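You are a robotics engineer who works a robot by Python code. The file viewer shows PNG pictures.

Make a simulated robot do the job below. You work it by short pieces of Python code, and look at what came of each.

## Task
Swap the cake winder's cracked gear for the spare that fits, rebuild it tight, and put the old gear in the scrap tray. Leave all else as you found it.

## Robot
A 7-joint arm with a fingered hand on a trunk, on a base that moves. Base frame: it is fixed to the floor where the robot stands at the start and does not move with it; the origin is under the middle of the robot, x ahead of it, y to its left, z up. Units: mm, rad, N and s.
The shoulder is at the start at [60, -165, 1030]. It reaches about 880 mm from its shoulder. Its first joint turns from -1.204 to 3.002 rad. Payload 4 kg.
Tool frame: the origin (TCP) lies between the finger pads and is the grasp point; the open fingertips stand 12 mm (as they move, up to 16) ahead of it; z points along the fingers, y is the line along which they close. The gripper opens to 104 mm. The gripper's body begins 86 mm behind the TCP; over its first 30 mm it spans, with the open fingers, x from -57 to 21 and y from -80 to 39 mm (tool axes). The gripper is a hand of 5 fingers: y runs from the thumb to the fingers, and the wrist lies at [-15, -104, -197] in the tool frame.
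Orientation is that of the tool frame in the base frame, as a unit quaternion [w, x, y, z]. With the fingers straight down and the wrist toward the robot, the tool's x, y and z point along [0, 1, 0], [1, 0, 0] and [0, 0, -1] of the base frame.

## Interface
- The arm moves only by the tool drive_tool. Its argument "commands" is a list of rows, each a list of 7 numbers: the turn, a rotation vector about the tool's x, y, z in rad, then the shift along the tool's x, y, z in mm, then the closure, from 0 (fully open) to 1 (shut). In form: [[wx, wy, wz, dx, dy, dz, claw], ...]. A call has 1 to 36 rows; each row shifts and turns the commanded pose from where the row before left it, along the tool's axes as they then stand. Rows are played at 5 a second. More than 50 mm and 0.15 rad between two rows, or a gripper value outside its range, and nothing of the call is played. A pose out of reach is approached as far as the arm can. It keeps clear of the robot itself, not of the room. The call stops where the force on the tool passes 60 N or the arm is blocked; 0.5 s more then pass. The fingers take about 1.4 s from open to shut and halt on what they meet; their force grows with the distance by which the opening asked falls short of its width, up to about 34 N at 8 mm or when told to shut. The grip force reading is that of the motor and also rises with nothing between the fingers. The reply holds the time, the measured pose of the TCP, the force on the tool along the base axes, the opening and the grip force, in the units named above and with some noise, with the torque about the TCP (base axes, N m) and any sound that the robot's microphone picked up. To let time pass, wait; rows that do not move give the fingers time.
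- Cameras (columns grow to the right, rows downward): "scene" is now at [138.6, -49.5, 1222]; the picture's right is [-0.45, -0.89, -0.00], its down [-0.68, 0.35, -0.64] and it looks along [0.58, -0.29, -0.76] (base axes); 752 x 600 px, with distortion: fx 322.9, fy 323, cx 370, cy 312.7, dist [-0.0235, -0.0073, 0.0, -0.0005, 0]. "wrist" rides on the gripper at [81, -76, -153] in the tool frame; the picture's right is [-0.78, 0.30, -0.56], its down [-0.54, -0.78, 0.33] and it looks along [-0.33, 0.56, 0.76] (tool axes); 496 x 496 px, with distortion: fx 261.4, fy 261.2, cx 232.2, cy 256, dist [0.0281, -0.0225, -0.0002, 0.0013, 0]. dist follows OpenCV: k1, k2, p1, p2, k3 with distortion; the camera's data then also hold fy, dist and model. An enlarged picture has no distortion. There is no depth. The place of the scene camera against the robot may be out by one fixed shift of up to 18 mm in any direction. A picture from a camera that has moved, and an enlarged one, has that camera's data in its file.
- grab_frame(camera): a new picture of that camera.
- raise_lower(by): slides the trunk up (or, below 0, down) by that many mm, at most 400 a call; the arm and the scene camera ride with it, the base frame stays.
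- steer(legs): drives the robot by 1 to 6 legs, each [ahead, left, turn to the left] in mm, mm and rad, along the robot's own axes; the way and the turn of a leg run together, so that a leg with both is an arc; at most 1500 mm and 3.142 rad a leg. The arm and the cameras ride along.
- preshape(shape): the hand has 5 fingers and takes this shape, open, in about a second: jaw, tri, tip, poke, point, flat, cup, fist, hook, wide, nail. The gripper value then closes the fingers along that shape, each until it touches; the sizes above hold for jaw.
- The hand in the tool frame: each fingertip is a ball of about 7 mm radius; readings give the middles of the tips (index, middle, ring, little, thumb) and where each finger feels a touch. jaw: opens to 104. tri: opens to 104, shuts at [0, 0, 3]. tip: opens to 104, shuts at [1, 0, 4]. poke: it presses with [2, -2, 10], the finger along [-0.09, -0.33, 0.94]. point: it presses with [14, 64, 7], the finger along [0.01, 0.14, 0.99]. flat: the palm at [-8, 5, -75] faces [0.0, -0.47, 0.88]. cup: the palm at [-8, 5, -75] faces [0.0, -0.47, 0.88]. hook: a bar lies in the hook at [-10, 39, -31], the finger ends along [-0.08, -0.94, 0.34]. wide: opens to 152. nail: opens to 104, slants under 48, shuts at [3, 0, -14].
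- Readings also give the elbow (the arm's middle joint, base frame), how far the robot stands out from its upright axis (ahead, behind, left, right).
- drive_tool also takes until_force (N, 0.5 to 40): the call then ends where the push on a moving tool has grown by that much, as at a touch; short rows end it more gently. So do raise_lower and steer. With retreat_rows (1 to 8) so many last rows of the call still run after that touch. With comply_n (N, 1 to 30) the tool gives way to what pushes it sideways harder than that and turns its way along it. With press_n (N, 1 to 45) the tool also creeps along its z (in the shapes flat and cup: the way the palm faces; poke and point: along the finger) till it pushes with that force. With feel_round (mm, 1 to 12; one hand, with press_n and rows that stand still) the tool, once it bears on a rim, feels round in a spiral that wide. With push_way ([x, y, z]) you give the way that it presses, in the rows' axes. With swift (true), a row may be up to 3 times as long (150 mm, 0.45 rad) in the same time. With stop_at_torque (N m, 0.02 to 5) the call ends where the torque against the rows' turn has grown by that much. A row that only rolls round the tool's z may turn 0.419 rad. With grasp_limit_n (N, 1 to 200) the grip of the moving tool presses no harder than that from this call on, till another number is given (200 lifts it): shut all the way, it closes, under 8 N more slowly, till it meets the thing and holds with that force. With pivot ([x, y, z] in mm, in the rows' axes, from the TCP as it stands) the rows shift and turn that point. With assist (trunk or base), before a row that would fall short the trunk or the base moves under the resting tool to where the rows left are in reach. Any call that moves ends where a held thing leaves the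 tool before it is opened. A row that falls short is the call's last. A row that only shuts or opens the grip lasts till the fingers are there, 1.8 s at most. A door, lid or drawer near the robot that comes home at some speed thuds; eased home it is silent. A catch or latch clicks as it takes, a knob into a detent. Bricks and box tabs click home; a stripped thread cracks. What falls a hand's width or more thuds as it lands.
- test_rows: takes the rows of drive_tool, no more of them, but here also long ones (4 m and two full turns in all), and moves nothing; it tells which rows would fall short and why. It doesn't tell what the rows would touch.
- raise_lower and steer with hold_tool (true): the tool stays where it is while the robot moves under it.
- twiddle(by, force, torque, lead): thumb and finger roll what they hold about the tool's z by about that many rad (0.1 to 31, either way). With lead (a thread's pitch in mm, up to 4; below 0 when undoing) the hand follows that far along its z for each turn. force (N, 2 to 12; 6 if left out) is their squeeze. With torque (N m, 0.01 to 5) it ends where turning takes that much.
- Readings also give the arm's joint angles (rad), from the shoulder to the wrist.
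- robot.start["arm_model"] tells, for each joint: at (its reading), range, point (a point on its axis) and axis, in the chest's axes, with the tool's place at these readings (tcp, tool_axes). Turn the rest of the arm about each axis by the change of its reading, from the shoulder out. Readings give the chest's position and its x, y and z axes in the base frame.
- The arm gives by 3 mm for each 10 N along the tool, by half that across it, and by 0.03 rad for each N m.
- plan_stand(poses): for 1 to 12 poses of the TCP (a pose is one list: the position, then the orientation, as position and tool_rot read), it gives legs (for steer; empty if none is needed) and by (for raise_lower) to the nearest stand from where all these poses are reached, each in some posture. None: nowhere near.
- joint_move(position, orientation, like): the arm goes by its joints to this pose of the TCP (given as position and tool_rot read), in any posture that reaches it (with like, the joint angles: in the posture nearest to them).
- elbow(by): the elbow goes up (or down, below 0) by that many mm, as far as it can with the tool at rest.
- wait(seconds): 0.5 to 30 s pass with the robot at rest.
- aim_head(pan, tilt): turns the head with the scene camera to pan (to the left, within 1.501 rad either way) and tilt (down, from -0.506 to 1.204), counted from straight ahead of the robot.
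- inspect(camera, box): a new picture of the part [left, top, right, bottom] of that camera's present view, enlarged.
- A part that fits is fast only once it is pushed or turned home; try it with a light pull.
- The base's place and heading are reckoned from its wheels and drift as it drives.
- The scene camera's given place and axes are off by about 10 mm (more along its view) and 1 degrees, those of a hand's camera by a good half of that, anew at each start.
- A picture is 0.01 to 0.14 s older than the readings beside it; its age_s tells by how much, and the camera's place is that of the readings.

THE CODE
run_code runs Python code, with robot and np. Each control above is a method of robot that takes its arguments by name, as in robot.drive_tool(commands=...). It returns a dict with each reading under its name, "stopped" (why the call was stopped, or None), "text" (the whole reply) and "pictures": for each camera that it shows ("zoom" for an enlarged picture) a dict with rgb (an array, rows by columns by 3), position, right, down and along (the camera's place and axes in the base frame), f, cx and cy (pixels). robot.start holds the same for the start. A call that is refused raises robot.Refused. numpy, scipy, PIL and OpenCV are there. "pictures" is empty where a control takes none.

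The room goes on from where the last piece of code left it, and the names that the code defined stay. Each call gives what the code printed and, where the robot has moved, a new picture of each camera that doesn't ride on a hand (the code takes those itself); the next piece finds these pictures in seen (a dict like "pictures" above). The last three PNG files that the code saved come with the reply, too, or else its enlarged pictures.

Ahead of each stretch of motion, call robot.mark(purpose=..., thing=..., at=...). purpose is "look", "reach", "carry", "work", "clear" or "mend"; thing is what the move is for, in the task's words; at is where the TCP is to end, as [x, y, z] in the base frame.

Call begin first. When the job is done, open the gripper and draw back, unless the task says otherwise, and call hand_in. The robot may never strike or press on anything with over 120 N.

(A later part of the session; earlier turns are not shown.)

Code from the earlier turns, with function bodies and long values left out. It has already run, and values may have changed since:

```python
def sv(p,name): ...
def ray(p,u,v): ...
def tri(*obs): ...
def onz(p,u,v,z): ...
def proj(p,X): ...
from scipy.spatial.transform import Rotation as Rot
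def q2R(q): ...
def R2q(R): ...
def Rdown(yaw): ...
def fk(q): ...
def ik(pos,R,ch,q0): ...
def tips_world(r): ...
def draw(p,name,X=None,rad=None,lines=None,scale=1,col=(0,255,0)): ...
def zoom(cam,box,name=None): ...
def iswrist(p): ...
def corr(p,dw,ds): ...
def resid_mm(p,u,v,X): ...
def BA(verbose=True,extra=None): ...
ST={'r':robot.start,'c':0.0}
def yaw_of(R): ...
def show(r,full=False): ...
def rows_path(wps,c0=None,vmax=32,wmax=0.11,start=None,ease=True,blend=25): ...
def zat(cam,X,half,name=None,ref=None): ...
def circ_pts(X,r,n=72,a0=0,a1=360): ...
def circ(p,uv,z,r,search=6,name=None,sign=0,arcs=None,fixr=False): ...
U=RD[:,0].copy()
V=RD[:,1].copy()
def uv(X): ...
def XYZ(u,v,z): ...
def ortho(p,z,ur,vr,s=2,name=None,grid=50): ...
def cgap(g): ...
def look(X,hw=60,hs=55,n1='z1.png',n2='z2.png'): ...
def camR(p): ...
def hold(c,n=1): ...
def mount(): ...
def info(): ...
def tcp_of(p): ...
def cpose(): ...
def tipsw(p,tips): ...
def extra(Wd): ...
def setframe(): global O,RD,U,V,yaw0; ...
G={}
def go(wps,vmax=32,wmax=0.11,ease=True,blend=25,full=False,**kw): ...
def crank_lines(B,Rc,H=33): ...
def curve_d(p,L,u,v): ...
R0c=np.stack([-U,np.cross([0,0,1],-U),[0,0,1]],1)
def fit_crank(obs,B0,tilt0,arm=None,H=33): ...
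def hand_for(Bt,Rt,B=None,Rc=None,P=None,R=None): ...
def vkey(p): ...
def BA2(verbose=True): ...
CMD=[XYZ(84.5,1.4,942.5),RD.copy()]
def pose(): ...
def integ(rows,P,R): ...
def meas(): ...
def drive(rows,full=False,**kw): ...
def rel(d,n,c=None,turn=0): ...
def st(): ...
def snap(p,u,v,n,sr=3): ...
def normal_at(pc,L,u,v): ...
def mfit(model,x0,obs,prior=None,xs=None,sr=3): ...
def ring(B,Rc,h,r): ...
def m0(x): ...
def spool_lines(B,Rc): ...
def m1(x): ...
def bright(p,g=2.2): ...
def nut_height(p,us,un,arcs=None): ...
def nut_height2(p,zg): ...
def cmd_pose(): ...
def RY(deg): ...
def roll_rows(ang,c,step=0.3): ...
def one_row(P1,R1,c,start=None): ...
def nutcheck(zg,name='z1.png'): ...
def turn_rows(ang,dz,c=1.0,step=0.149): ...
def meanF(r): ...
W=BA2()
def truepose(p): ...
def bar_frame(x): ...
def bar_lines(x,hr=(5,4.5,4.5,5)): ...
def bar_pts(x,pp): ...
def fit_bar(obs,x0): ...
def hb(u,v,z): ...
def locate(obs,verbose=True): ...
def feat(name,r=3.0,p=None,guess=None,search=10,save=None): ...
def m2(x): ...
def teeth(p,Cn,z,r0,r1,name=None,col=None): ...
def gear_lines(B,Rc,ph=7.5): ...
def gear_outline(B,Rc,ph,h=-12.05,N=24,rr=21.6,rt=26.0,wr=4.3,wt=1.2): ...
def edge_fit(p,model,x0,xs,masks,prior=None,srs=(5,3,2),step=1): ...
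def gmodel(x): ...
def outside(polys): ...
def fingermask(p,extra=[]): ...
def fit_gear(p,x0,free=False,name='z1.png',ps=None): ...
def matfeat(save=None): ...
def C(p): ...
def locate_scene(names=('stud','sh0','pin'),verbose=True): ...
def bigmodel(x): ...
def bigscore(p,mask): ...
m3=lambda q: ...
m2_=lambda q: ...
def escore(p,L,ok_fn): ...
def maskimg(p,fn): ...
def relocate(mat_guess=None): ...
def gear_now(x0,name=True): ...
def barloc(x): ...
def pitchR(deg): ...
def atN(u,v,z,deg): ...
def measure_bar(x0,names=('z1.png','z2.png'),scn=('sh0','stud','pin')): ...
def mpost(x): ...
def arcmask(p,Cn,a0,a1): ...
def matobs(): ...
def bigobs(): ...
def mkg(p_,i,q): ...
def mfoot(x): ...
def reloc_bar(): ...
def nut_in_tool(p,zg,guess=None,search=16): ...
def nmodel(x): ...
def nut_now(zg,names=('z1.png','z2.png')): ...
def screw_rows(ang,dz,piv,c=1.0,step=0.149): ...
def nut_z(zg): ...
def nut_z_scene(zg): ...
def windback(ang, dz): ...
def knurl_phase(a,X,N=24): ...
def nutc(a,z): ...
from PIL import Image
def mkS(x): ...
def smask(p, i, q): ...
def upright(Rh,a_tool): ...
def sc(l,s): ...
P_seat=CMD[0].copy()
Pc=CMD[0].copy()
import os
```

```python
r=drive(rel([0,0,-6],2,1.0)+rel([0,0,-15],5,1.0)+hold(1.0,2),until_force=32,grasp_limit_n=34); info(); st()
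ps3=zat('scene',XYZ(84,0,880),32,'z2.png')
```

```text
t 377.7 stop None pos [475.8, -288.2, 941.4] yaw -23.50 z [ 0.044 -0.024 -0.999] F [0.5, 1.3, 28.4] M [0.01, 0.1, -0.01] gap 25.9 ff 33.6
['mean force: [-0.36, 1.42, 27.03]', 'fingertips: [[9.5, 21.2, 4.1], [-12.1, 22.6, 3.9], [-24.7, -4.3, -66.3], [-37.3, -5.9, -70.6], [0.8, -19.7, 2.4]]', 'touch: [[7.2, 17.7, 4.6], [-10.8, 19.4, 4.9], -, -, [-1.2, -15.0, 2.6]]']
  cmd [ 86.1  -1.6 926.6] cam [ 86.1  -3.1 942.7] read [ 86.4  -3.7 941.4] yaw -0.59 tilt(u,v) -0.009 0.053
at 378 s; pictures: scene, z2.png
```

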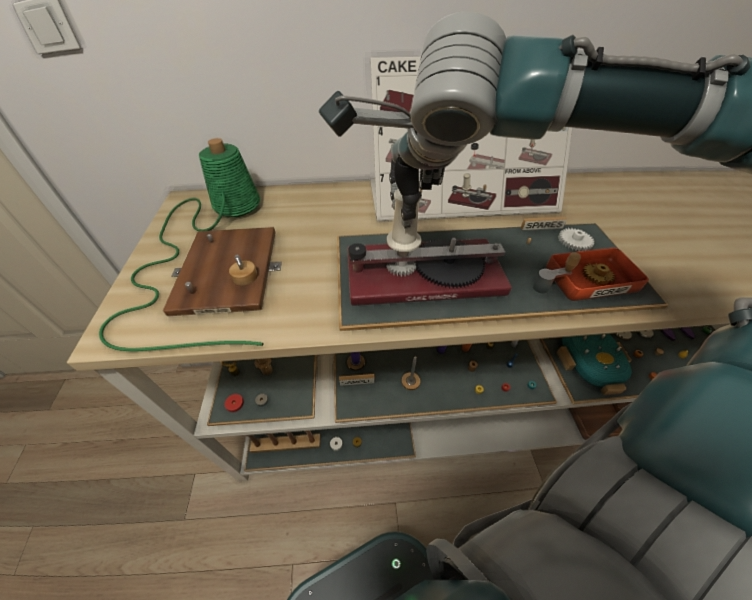

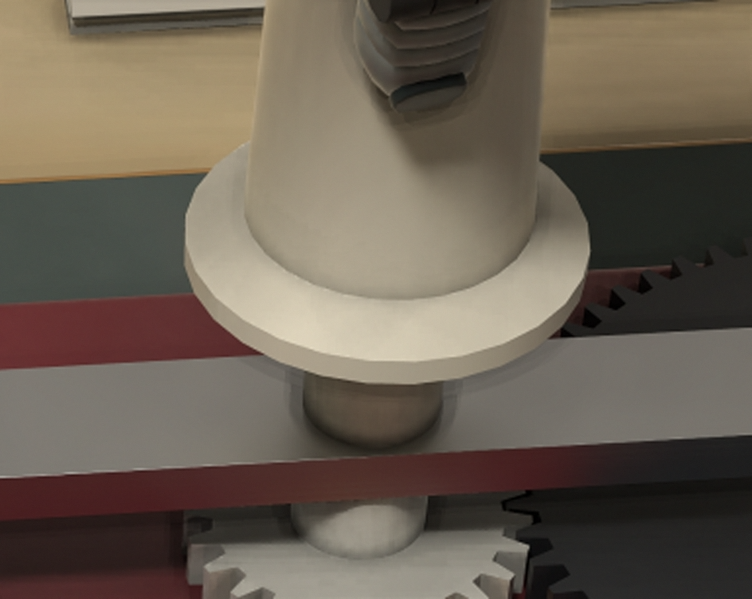

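```python
robot.mark(purpose='clear',thing='spool',at=[float(a) for a in XYZ(84,0,995)])
r=drive(rel([0,0,942.0-CMD[0][2]],3,1.0)+hold(cgap(40),1)+hold(cgap(60),1),grasp_limit_n=22); info(); st()
locate_scene(('stud','sh0','pin'))
Bc,Rcc=G['crank_B']
pc1=zat('scene',Bc+[0,0,28]-15*U,30)
draw(C(pc1),'z1.png',lines=crank_lines(Bc,Rcc),scale=1.5)
Image.fromarray(pc1['rgb']).resize((1128,900),Image.BICUBIC).save('z2.png')
Image.fromarray(robot.grab_frame(camera='wrist')['pictures']['wrist']['rgb']).resize((992,992),Image.LANCZOS).save('z3.png')
```

```text
t 380.2 stop None pos [475.1, -289.0, 941.0] yaw -23.50 z [ 0.023 -0.023 -0.999] F [0.0, -0.9, 0.2] M [-0.01, -0.01, 0.03] gap 58.4 ff 0.0
['mean force: [-0.04, 0.12, -0.02]', 'fingertips: [[9.8, 37.1, 4.1], [-8.5, 36.9, 4.4], [-25.6, -6.9, -55.4], [-36.3, -8.1, -61.6], [0.1, -38.2, 2.4]]']
  cmd [ 86.1  -1.6 942. ] cam [ 85.2  -3.3 942.2] read [ 85.4  -4.1 941. ] yaw -0.67 tilt(u,v) -0.014 0.032
circle [ 508.3 -222.1  877.8] r 2.98 uv 374.9 298.3 inl 120 / 120
circle [ 445.8 -370.   885.9] r 2.98 uv 377.0 296.7 inl 110 / 110
circle [ 416.2 -440.2  869.9] r 2.94 uv 378.0 300.0 inl 102 / 106
  scene shift [ 0.5  0.  -0.7] [ 0.16 -0.13 -0.07  0.07 -0.12  0.06]
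at 380 s; pictures: scene, z1.png, z2.png, z3.png
```

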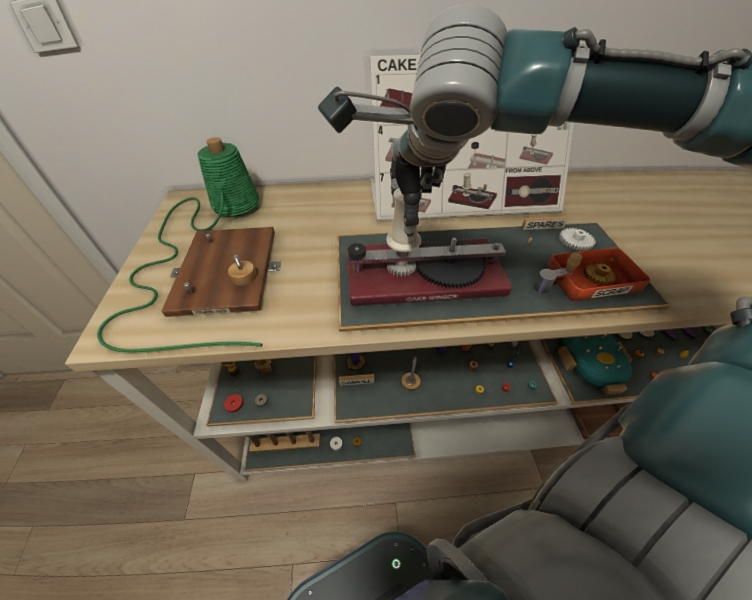

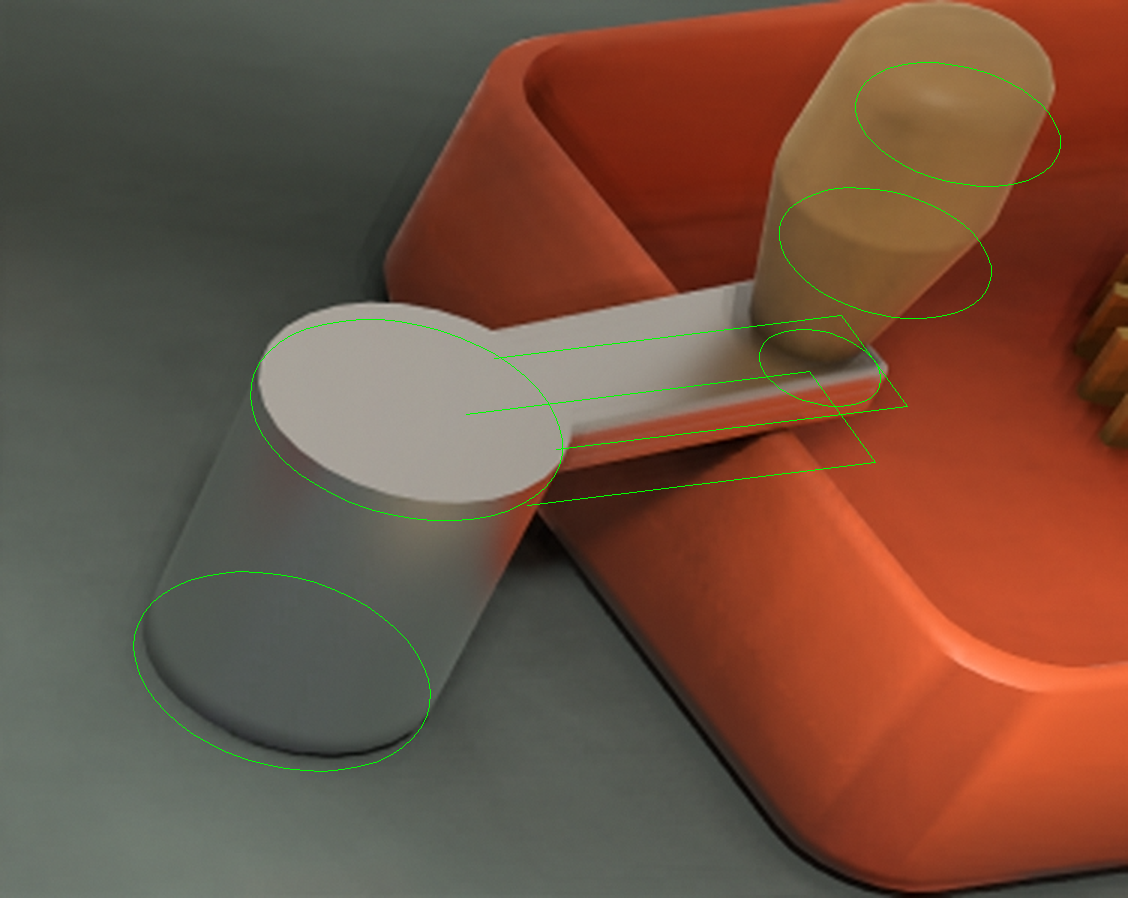

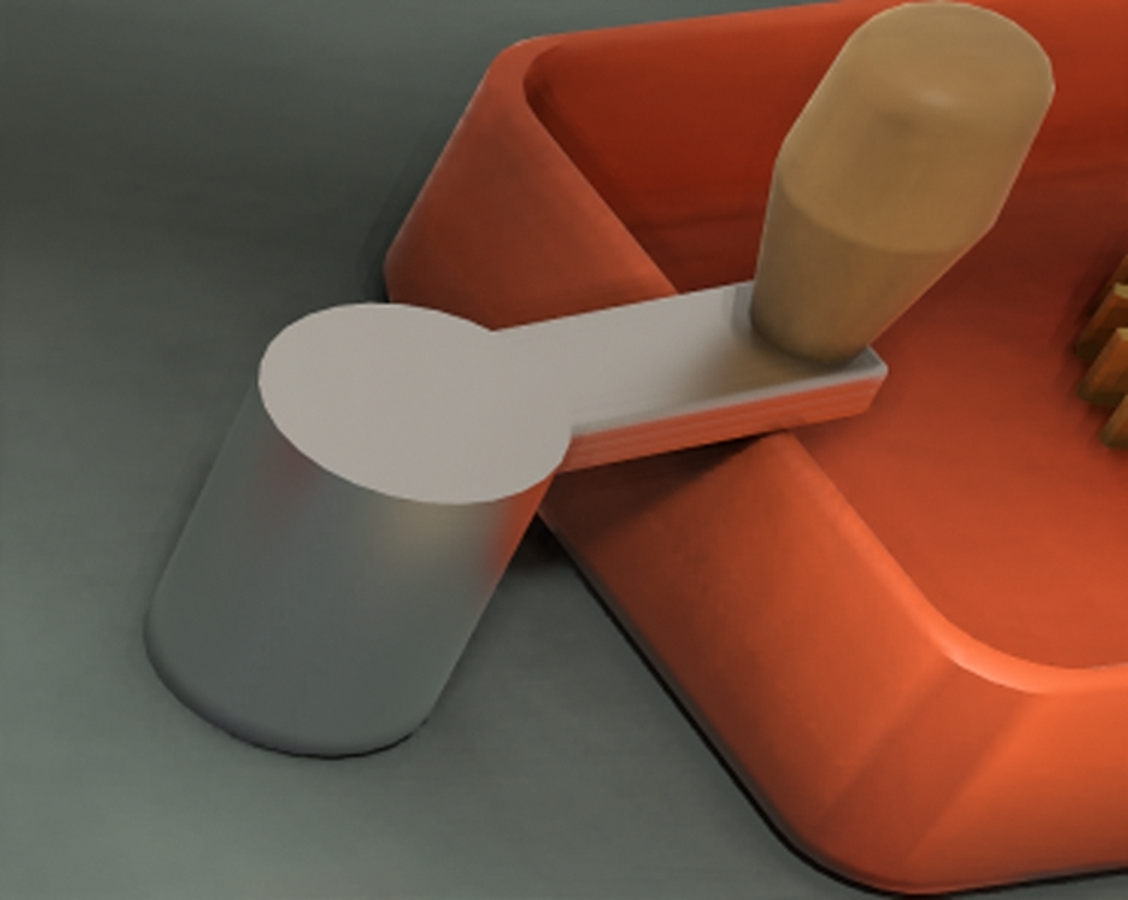

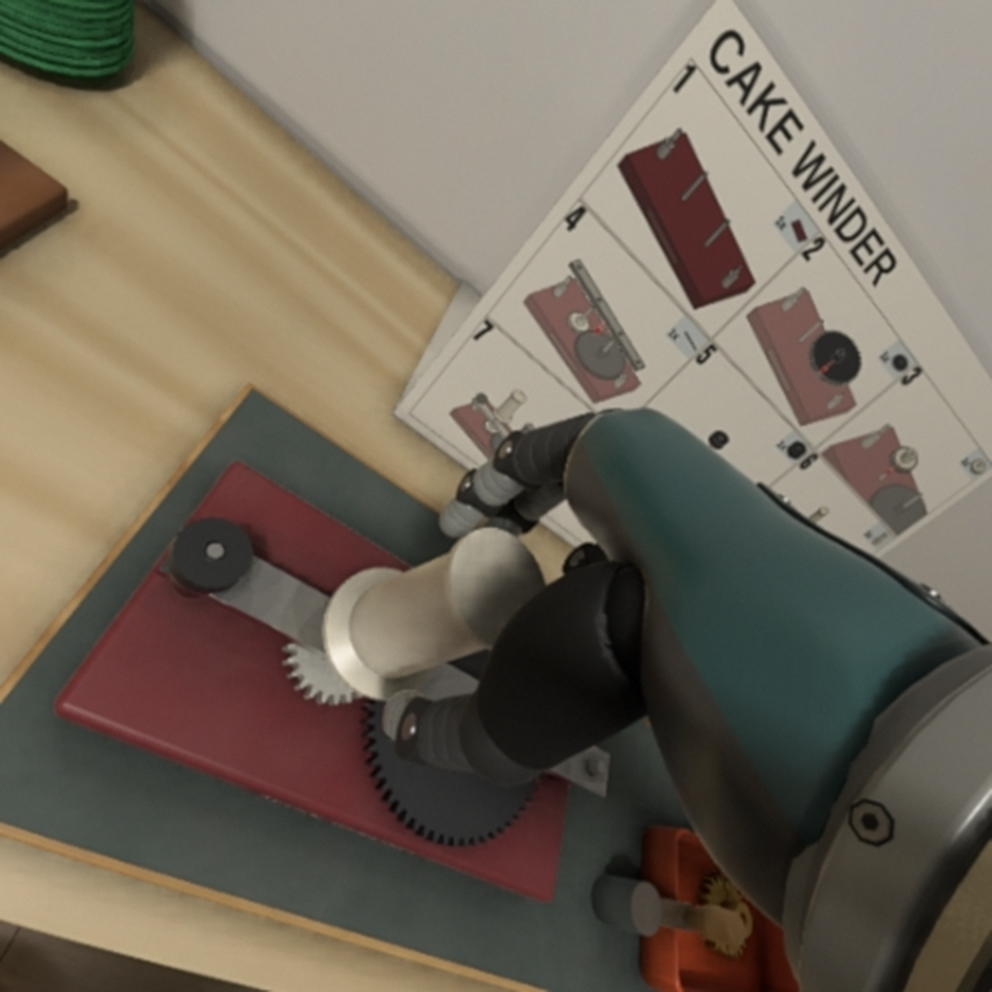

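```python
def mkC(x): return np.array(x[:3]),Rot.from_rotvec([x[3],x[4],0]).as_matrix()@Rot.from_rotvec([0,0,x[5]]).as_matrix()@R0c
obsC=[(pc1,1,sc([(259,378),(275,331),(320,308),(380,302),(440,311),(285,435),(340,477),(400,498),(460,503),(520,492),(558,466)],1.5)),
      (pc1,0,sc([(146,650),(170,695),(225,735),(290,755),(350,756),(405,738)],1.5)),
      (pc1,2,sc([(530,323),(600,309),(680,293),(730,284),(600,427),(700,407),(800,387),(860,375)],1.5))]
ax=Rcc[:,2]
xC=mfit(lambda x:crank_lines(*mkC(x)),np.r_[Bc+2*V,-ax[1],ax[0],0.07],obsC,prior=lambda x:[(x[2]-811.0)*2],xs=[1,1,1,.02,.02,.02])
B,Rc=mkC(xC); print(uv(B),'axis',Rc[:,2]@U,Rc[:,2]@V,'yaw',np.degrees(xC[5]),'top',uv(B+33*Rc[:,2]),'arm',Rc[:,0]@U,Rc[:,0]@V)
draw(C(pc1),'z1.png',lines=crank_lines(B,Rc),scale=1.5)
locate([matobs(),feat('stud')])
pc2=zat('wrist',B+[0,0,28]-15*U,45)
draw(C(pc2),'z2.png',lines=crank_lines(B,Rc),scale=2)
print(uv(G['crank'][0]),uv(G['crank_park'][0]),uv(W['knobtop']))
```

```text
fit rms 3.40 max 8.8
[-155.8  -52.8  811.7] axis 0.06522071403620806 -0.007735965993634183 yaw 4.65480502274313 top [-153.6  -53.   844.6] arm -0.9947825257430917 0.07810830081894603
  edge fit n 26 inl 26 med 0.22
circle [ 507.9 -221.6  877.8] r 3.00 uv 244.4 249.7 inl 120 / 120
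  shift [ 0.2 -0.2  0.2] res [-0.1  -0.03  0.11  0.02] true TCP [ 85.1  -3.  942.4] cmd [ 86.1  -1.6 942. ]
[ -0.9   1.5 887.6] [-129.3  -55.5  836.5] [-37.9   0.5 926.7]
at 380 s; pictures: z1.png, z2.png
```

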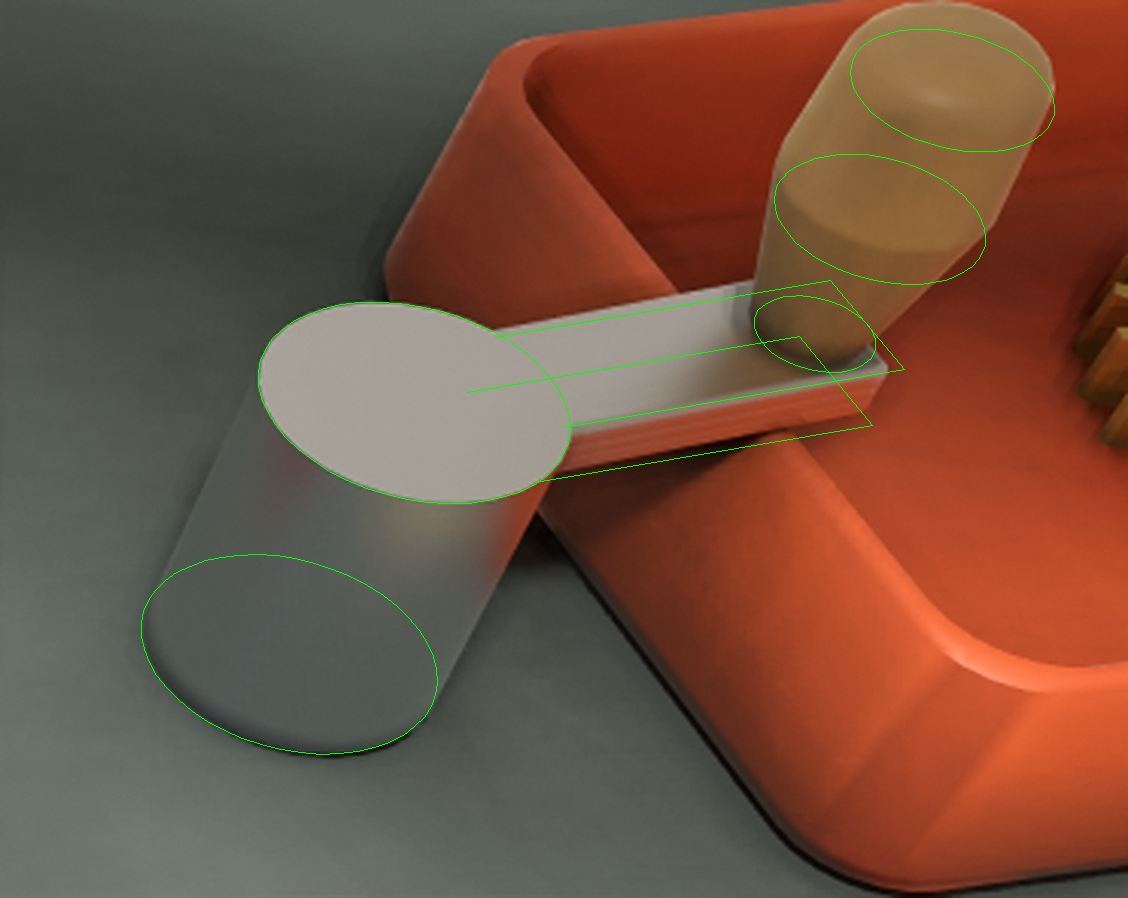

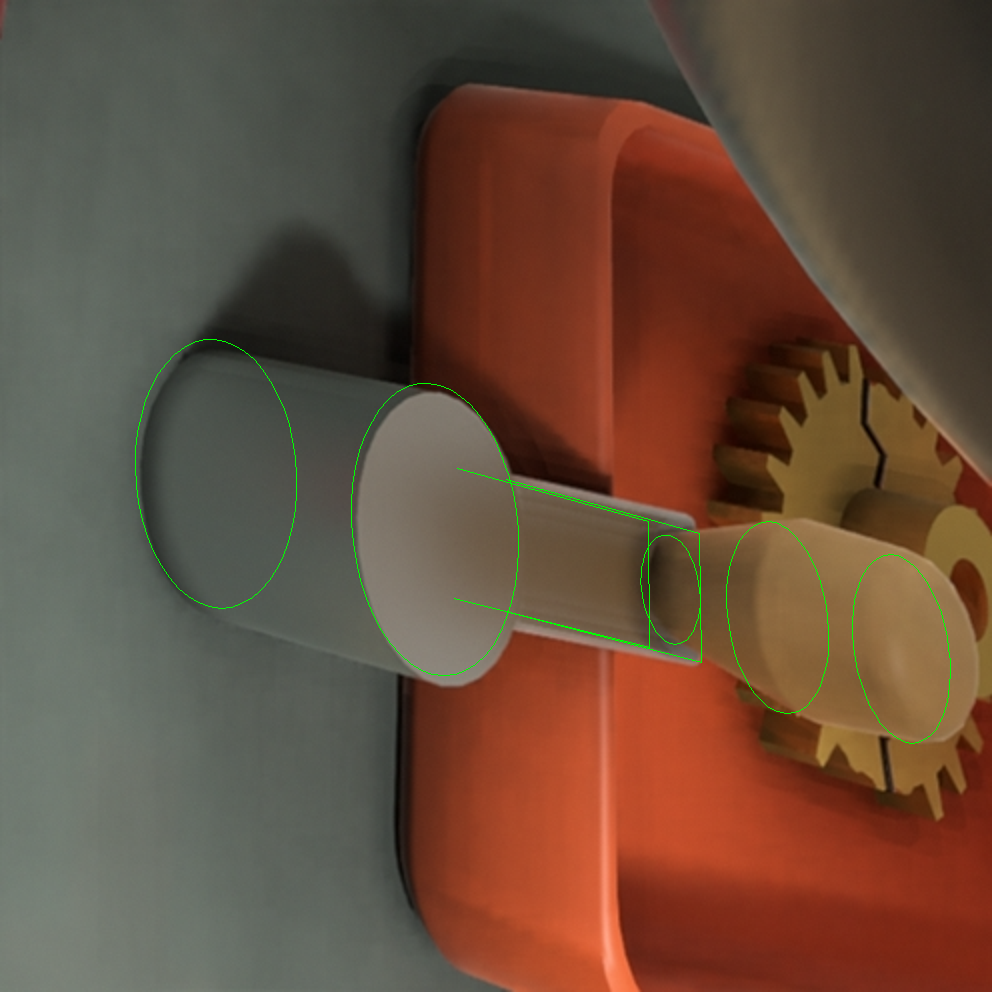

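```python
Bk=XYZ(-156.0,-53.2,811.4); Ak=Rc[:,2].copy()
def tiltto(Rh,a):
    ax=np.cross([0,0,1.],a); return Rot.from_rotvec(ax/np.linalg.norm(ax)*np.arcsin(np.linalg.norm(ax))).as_matrix()@Rh
Rg=tiltto(RY(5.5),Ak)
Tk=Bk+33*Ak
Pg=Tk-4*Ak-Rg@np.array([-0.3,0.3,0])
print(uv(Pg))
robot.mark(purpose='reach',thing='crank',at=[float(a) for a in Pg])
go([(XYZ(70,-2,972),RY(0),cgap(62)),(XYZ(-40,-20,965),RY(2),cgap(56)),(Pg+55*Ak,Rg,cgap(52)),(Pg+22*Ak,Rg,cgap(50))],blend=40)
st(); info()
pc2=zat('wrist',Tk-12*U,70)
draw(C(pc2),'z2.png',lines=crank_lines(Bk,Rc),scale=2)
pc1=zat('scene',Bk+[0,0,40]-15*U,40)
draw(C(pc1),'z1.png',lines=crank_lines(Bk,Rc),scale=1.5)
```

```text
[-153.8  -53.8  840.3]
t 383.0 stop None pos [333.5, -487.0, 861.6] yaw -18.07 z [-0.021 -0.06  -0.998] F [0.2, -0.8, 1.1] M [-0.03, 0.02, -0.01] gap 50.1 ff 0.1
  cmd [-152.4  -53.9  862.3] cam [-152.6  -57.9  861.4] read [-152.2  -57.3  861.6] yaw 4.96 tilt(u,v) -0.066 0.004
['fingertips: [[8.4, 31.8, 3.7], [-8.9, 32.2, 4.1], [-25.6, -6.9, -55.4], [-36.3, -8.1, -61.6], [0.0, -33.0, 3.1]]']
at 383 s; pictures: scene, z2.png, z1.png
```

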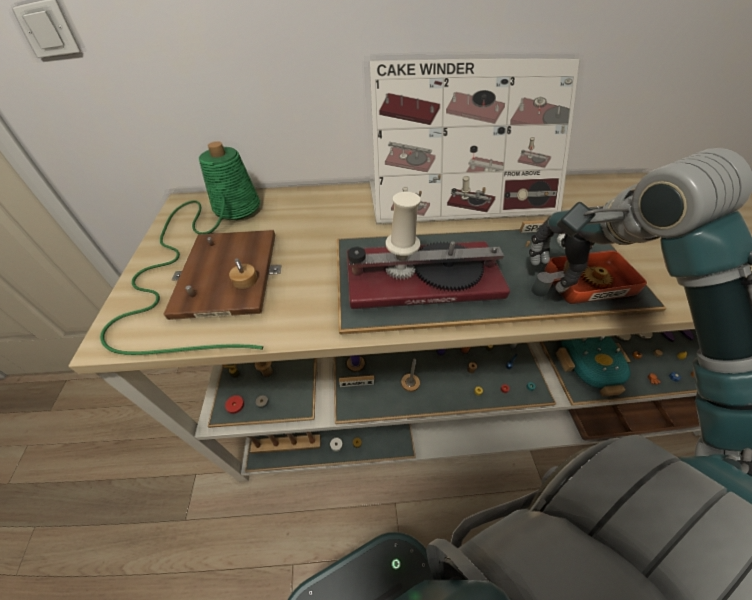

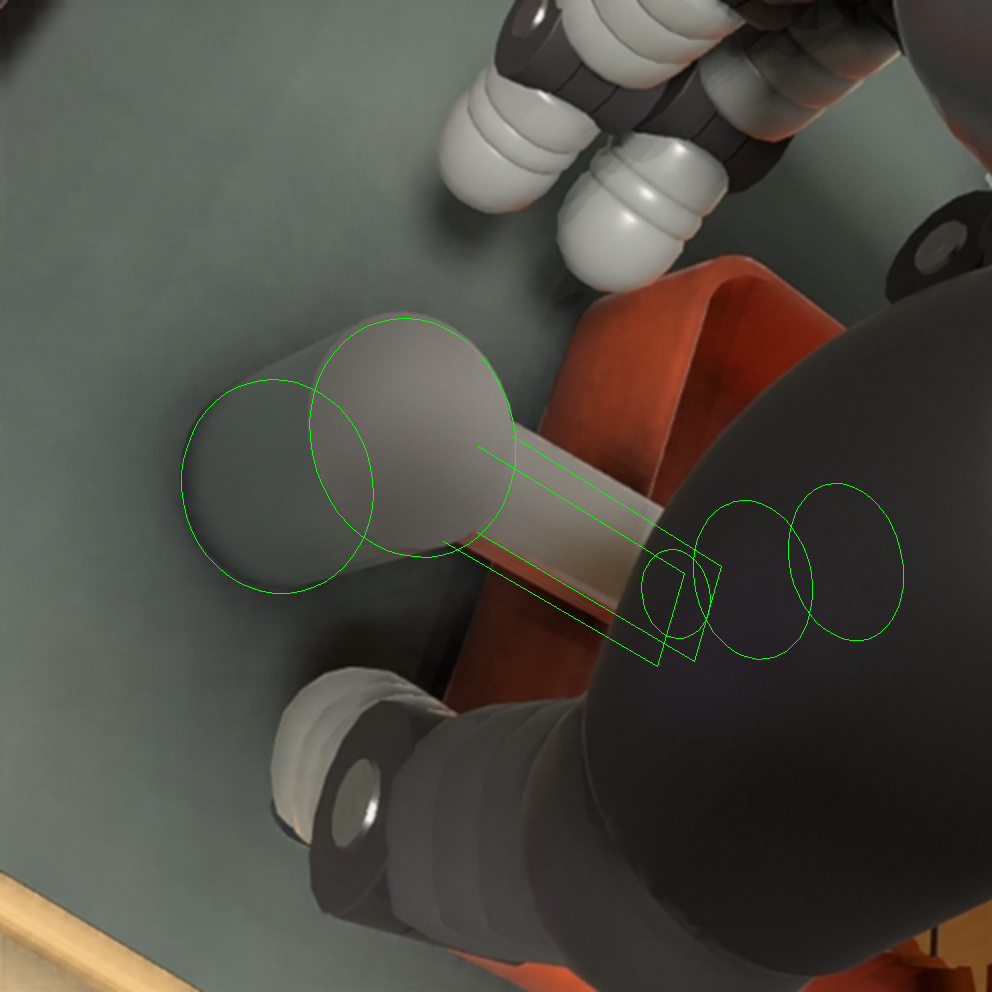

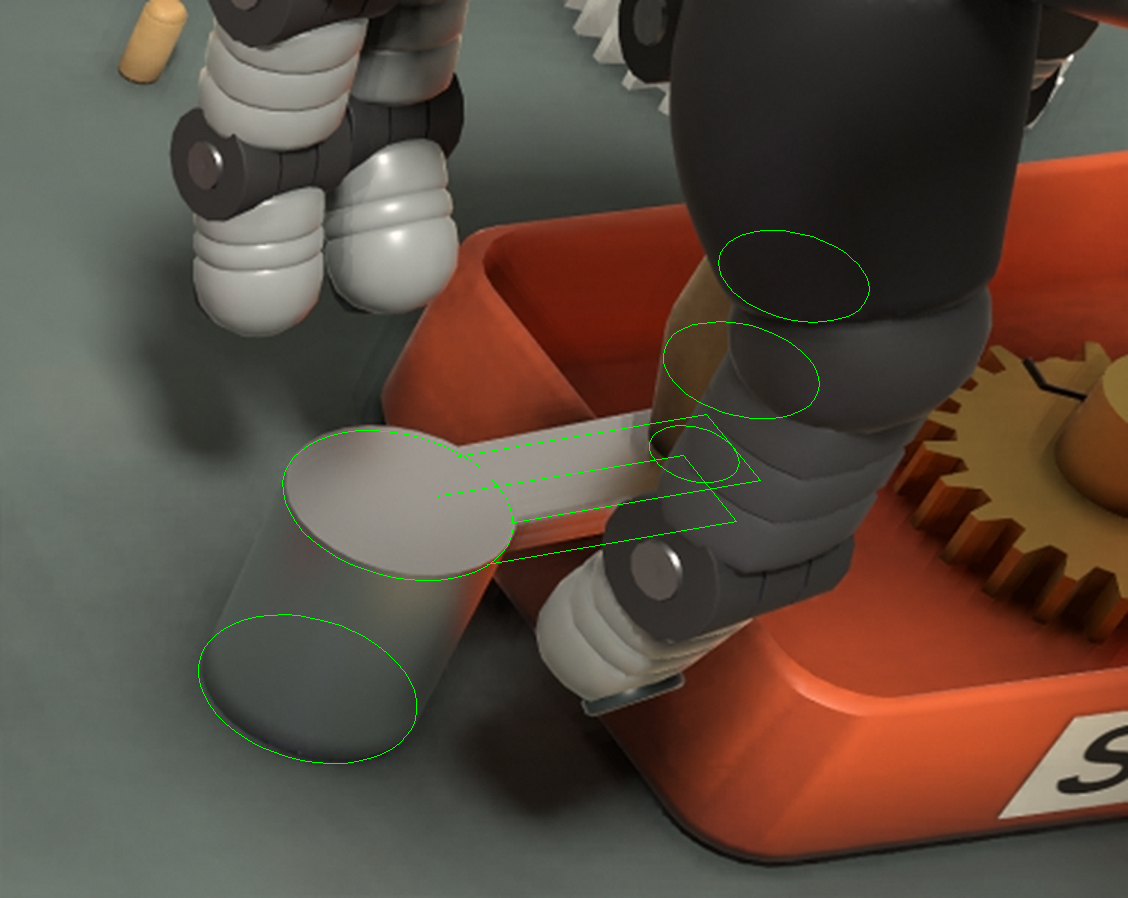

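```python
obsC=[(pc2,1,sc([(311,410),(325,358),(360,322),(400,312),(450,326),(490,368),(507,405),(318,465),(345,515),(385,545),(430,552)],2)),
      (pc2,0,sc([(182,470),(190,430),(186,520),(212,565),(250,587),(290,590)],2)),
      (pc1,1,sc([(284,483),(300,446),(340,428),(385,426),(430,434),(310,530),(360,565),(430,577),(480,565),(507,542)],1.5)),
      (pc1,0,sc([(201,685),(225,722),(275,752),(335,761),(390,747)],1.5))]
x2=mfit(lambda x:crank_lines(*mkC(x)),xC,obsC,prior=lambda x:[(x[2]-811.0)*1,(x[5]-0.11)*100],xs=[1,1,1,.02,.02,.02])
B2,Rc2=mkC(x2); T2=B2+33*Rc2[:,2]; print(uv(B2),'axis',Rc2[:,2]@U,Rc2[:,2]@V,'top',uv(T2))
x3=mfit(lambda x:crank_lines(*mkC(x)),xC,obsC[:2],prior=lambda x:[(x[2]-811.4)*1,(x[5]-0.11)*100],xs=[1,1,1,.02,.02,.02])
B3,Rc3=mkC(x3); T3=B3+33*Rc3[:,2]; print(uv(B3),'axis',Rc3[:,2]@U,Rc3[:,2]@V,'top',uv(T3))
Pn,Rn=truepose(pc2); print('top in tool',Rn.T@(T2-Pn),Rn.T@(T3-Pn))
draw(C(pc2),'z2.png',lines=crank_lines(B3,Rc3),scale=2)
```

```text
fit rms 1.44 max 3.1
[-155.1  -53.5  812.7] axis 0.05860015913958879 -0.011186784135474534 top [-153.2  -53.8  845.7]
fit rms 0.58 max 2.1
[-155.3  -52.9  811.6] axis 0.06521945185739102 -0.005846826103921154 top [-153.1  -53.1  844.6]
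top in tool [ 0.074  4.05  15.728] [ 0.141  4.838 16.827]
at 383 s; pictures: z2.png
```

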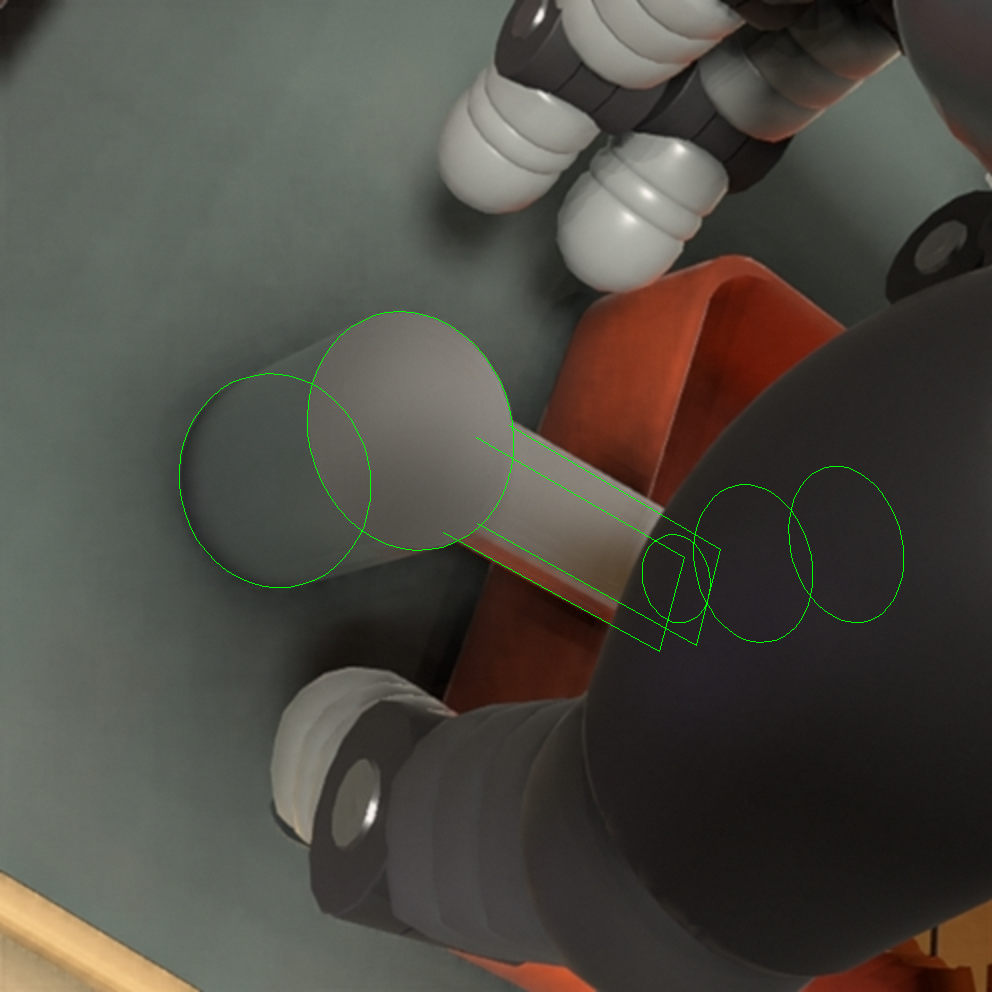

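```python
rows=[[0,0,0,0.2,2.6,6,cgap(49)],[0,0,0,0.2,1.7,7,cgap(47)],[0,0,0,0,0,5,cgap(45)],[0,0,0,0,0,2.5,cgap(44)]]
r=drive(rows,until_force=3); st(); info()
pc2=zat('wrist',T3-12*U,70); Pn,Rn=truepose(pc2); print('top in tool',Rn.T@(T3-Pn))
draw(C(pc2),'z2.png',lines=crank_lines(B3,Rc3),scale=2)
pc1=zat('scene',Bk+[0,0,40]-15*U,40)
draw(C(pc1),'z1.png',lines=crank_lines(B3,Rc3),scale=1.5)
```

```text
t 384.6 stop None pos [335.8, -487.2, 841.5] yaw -17.98 z [-0.021 -0.06  -0.998] F [-0.3, 0.4, 0.3] M [-0.04, 0.01, -0.06] gap 44.4 ff 0.0
  cmd [-152.9  -49.5  841.8] cam [-152.9  -56.   841.1] read [-151.5  -55.1  841.5] yaw 4.90 tilt(u,v) -0.066 0.006
['fingertips: [[8.7, 29.0, 4.1], [-9.3, 29.4, 3.6], [-25.1, -6.3, -54.7], [-36.2, -7.8, -61.0], [0.3, -30.8, 3.2]]']
top in tool [-0.731  2.932 -3.45 ]
at 385 s; pictures: scene, z2.png, z1.png
```

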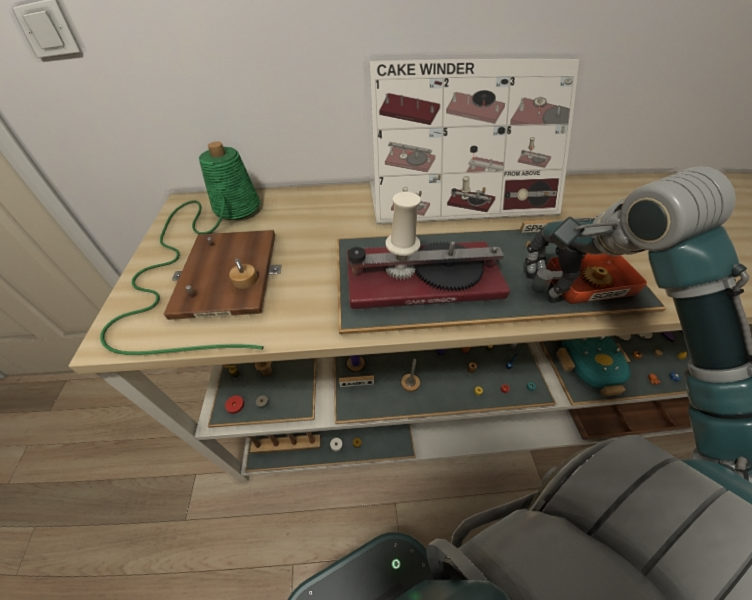

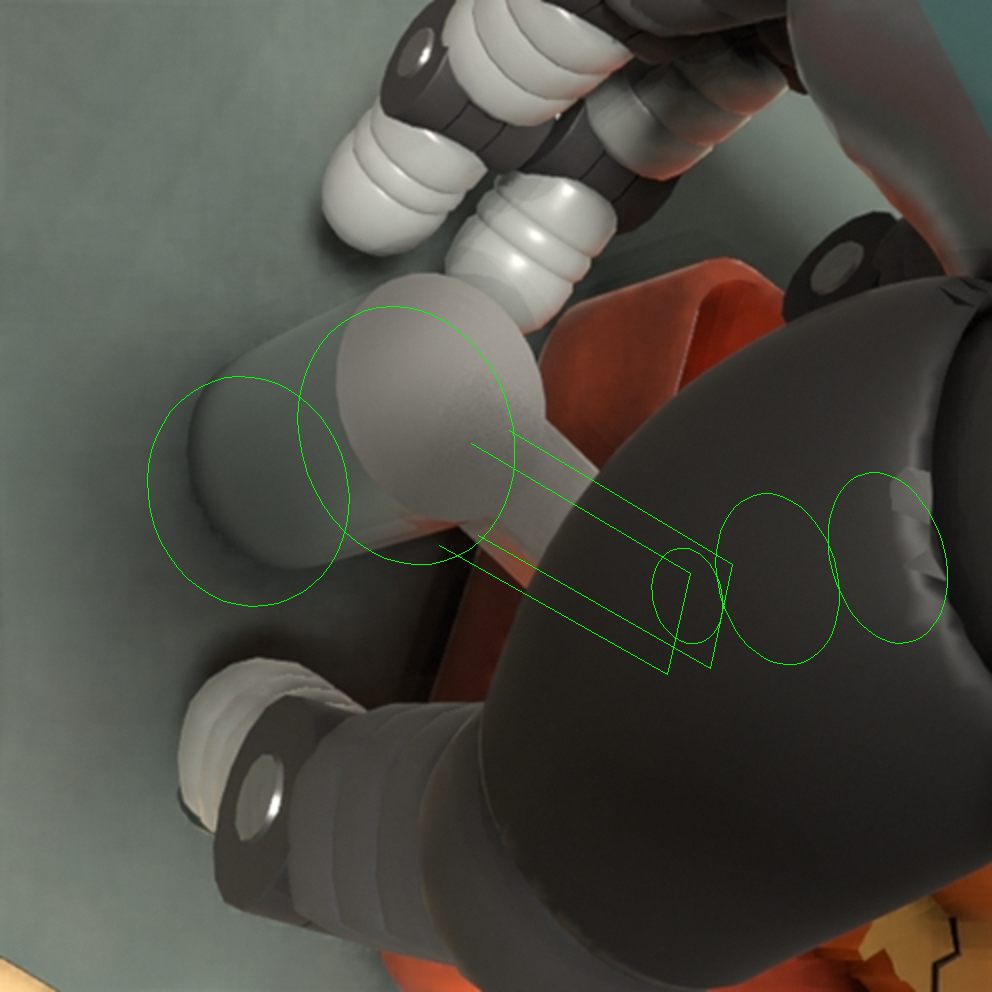

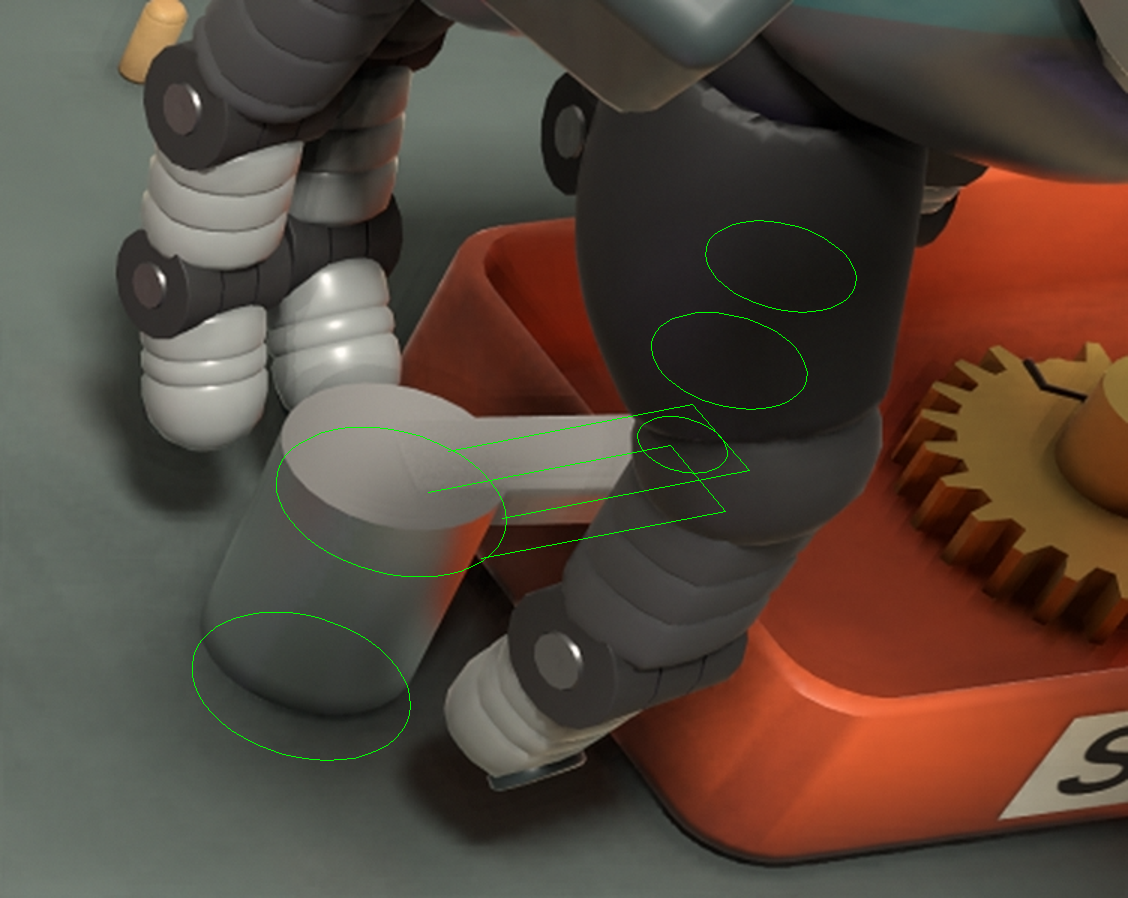

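```python
obsC=[(pc2,1,sc([(337,380),(345,332),(372,292),(415,274),(460,281),(505,316),(535,365),(345,430),(370,478),(410,510),(440,520)],2)),
      (pc2,0,sc([(190,440),(196,405),(195,490),(225,538),(265,563),(305,568)],2)),
      (pc2,2,sc([(560,433),(585,458)],2)),
      (pc1,1,sc([(282,440),(297,405),(340,385),(385,384),(430,393),(305,482),(355,516),(420,529),(465,522)],1.5)),
      (pc1,0,sc([(207,635),(228,673),(275,705),(335,716),(385,704)],1.5)),
      (pc1,2,sc([(500,416),(560,415),(620,415)],1.5))]
x0=x3.copy(); x0[:3]+=5*V-2*U; x0[5]=-0.2
x4=mfit(lambda x:crank_lines(*mkC(x)),x0,obsC,xs=[1,1,1,.02,.02,.02])
B4,Rc4=mkC(x4); T4=B4+33*Rc4[:,2]; print(uv(B4),'axis',Rc4[:,2]@U,Rc4[:,2]@V,'top',uv(T4),'yaw',np.degrees(x4[5]))
print('top in tool',Rn.T@(T4-Pn),'knob top',Rn.T@(T4+38*Rc4[:,0]+31.3*Rc4[:,2]-Pn))
draw(C(pc2),'z2.png',lines=crank_lines(B4,Rc4),scale=2)
draw(C(pc1),'z1.png',lines=crank_lines(B4,Rc4),scale=1.5)
print(ST['r']['text'])
zat('scene',Bk+[0,0,60]-25*U,75,'z3.png');
```

```text
fit rms 2.15 max 5.7
[-155.8  -49.1  815.9] axis 0.07631429224162069 -0.01170576798561432 top [-153.3  -49.4  848.8] yaw -6.985854897053456
top in tool [-1.46   6.531 -7.702] knob top [-38.267  -1.565 -39.379]
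time_s: 384.6
position: [335.8, -487.2, 841.5]
tool_rot: [0.018, 0.809, 0.588, -0.026]
contact_force: [-0.3, 0.4, 0.3]
moment: [-0.04, 0.01, -0.06]
finger_gap: 44.4
finger_force: 0.0
shape: tri
fingertips: [[8.7, 29.0, 4.1], [-9.3, 29.4, 3.6], [-25.1, -6.3, -54.7], [-36.2, -7.8, -61.0], [0.3, -30.8, 3.2]]
joint angles: [-0.422, 0.878, 1.011, 2.189, 0.984, -1.66, 0.199]
elbow: [-16.3, -439.0, 840.7]
joints allow a turn about the tool's z of: [1.222, -3.491]
trunk travel left (down, up): [-525.0, 385.0]
robot x, y, heading: [-2.0, -1.4, -0.001]
stands out: [397.0, 240.0, 240.0, 550.0]
chest position: [0.2, -4.2, 1030.9]
chest axes: [[1.0, 0.0, -0.0005], [0.0, 1.0, 0.0039], [0.0005, -0.0039, 1.0]]
head pan, tilt: [-0.469, 0.867]
at 385 s; pictures: z2.png, z1.png, z3.png
```

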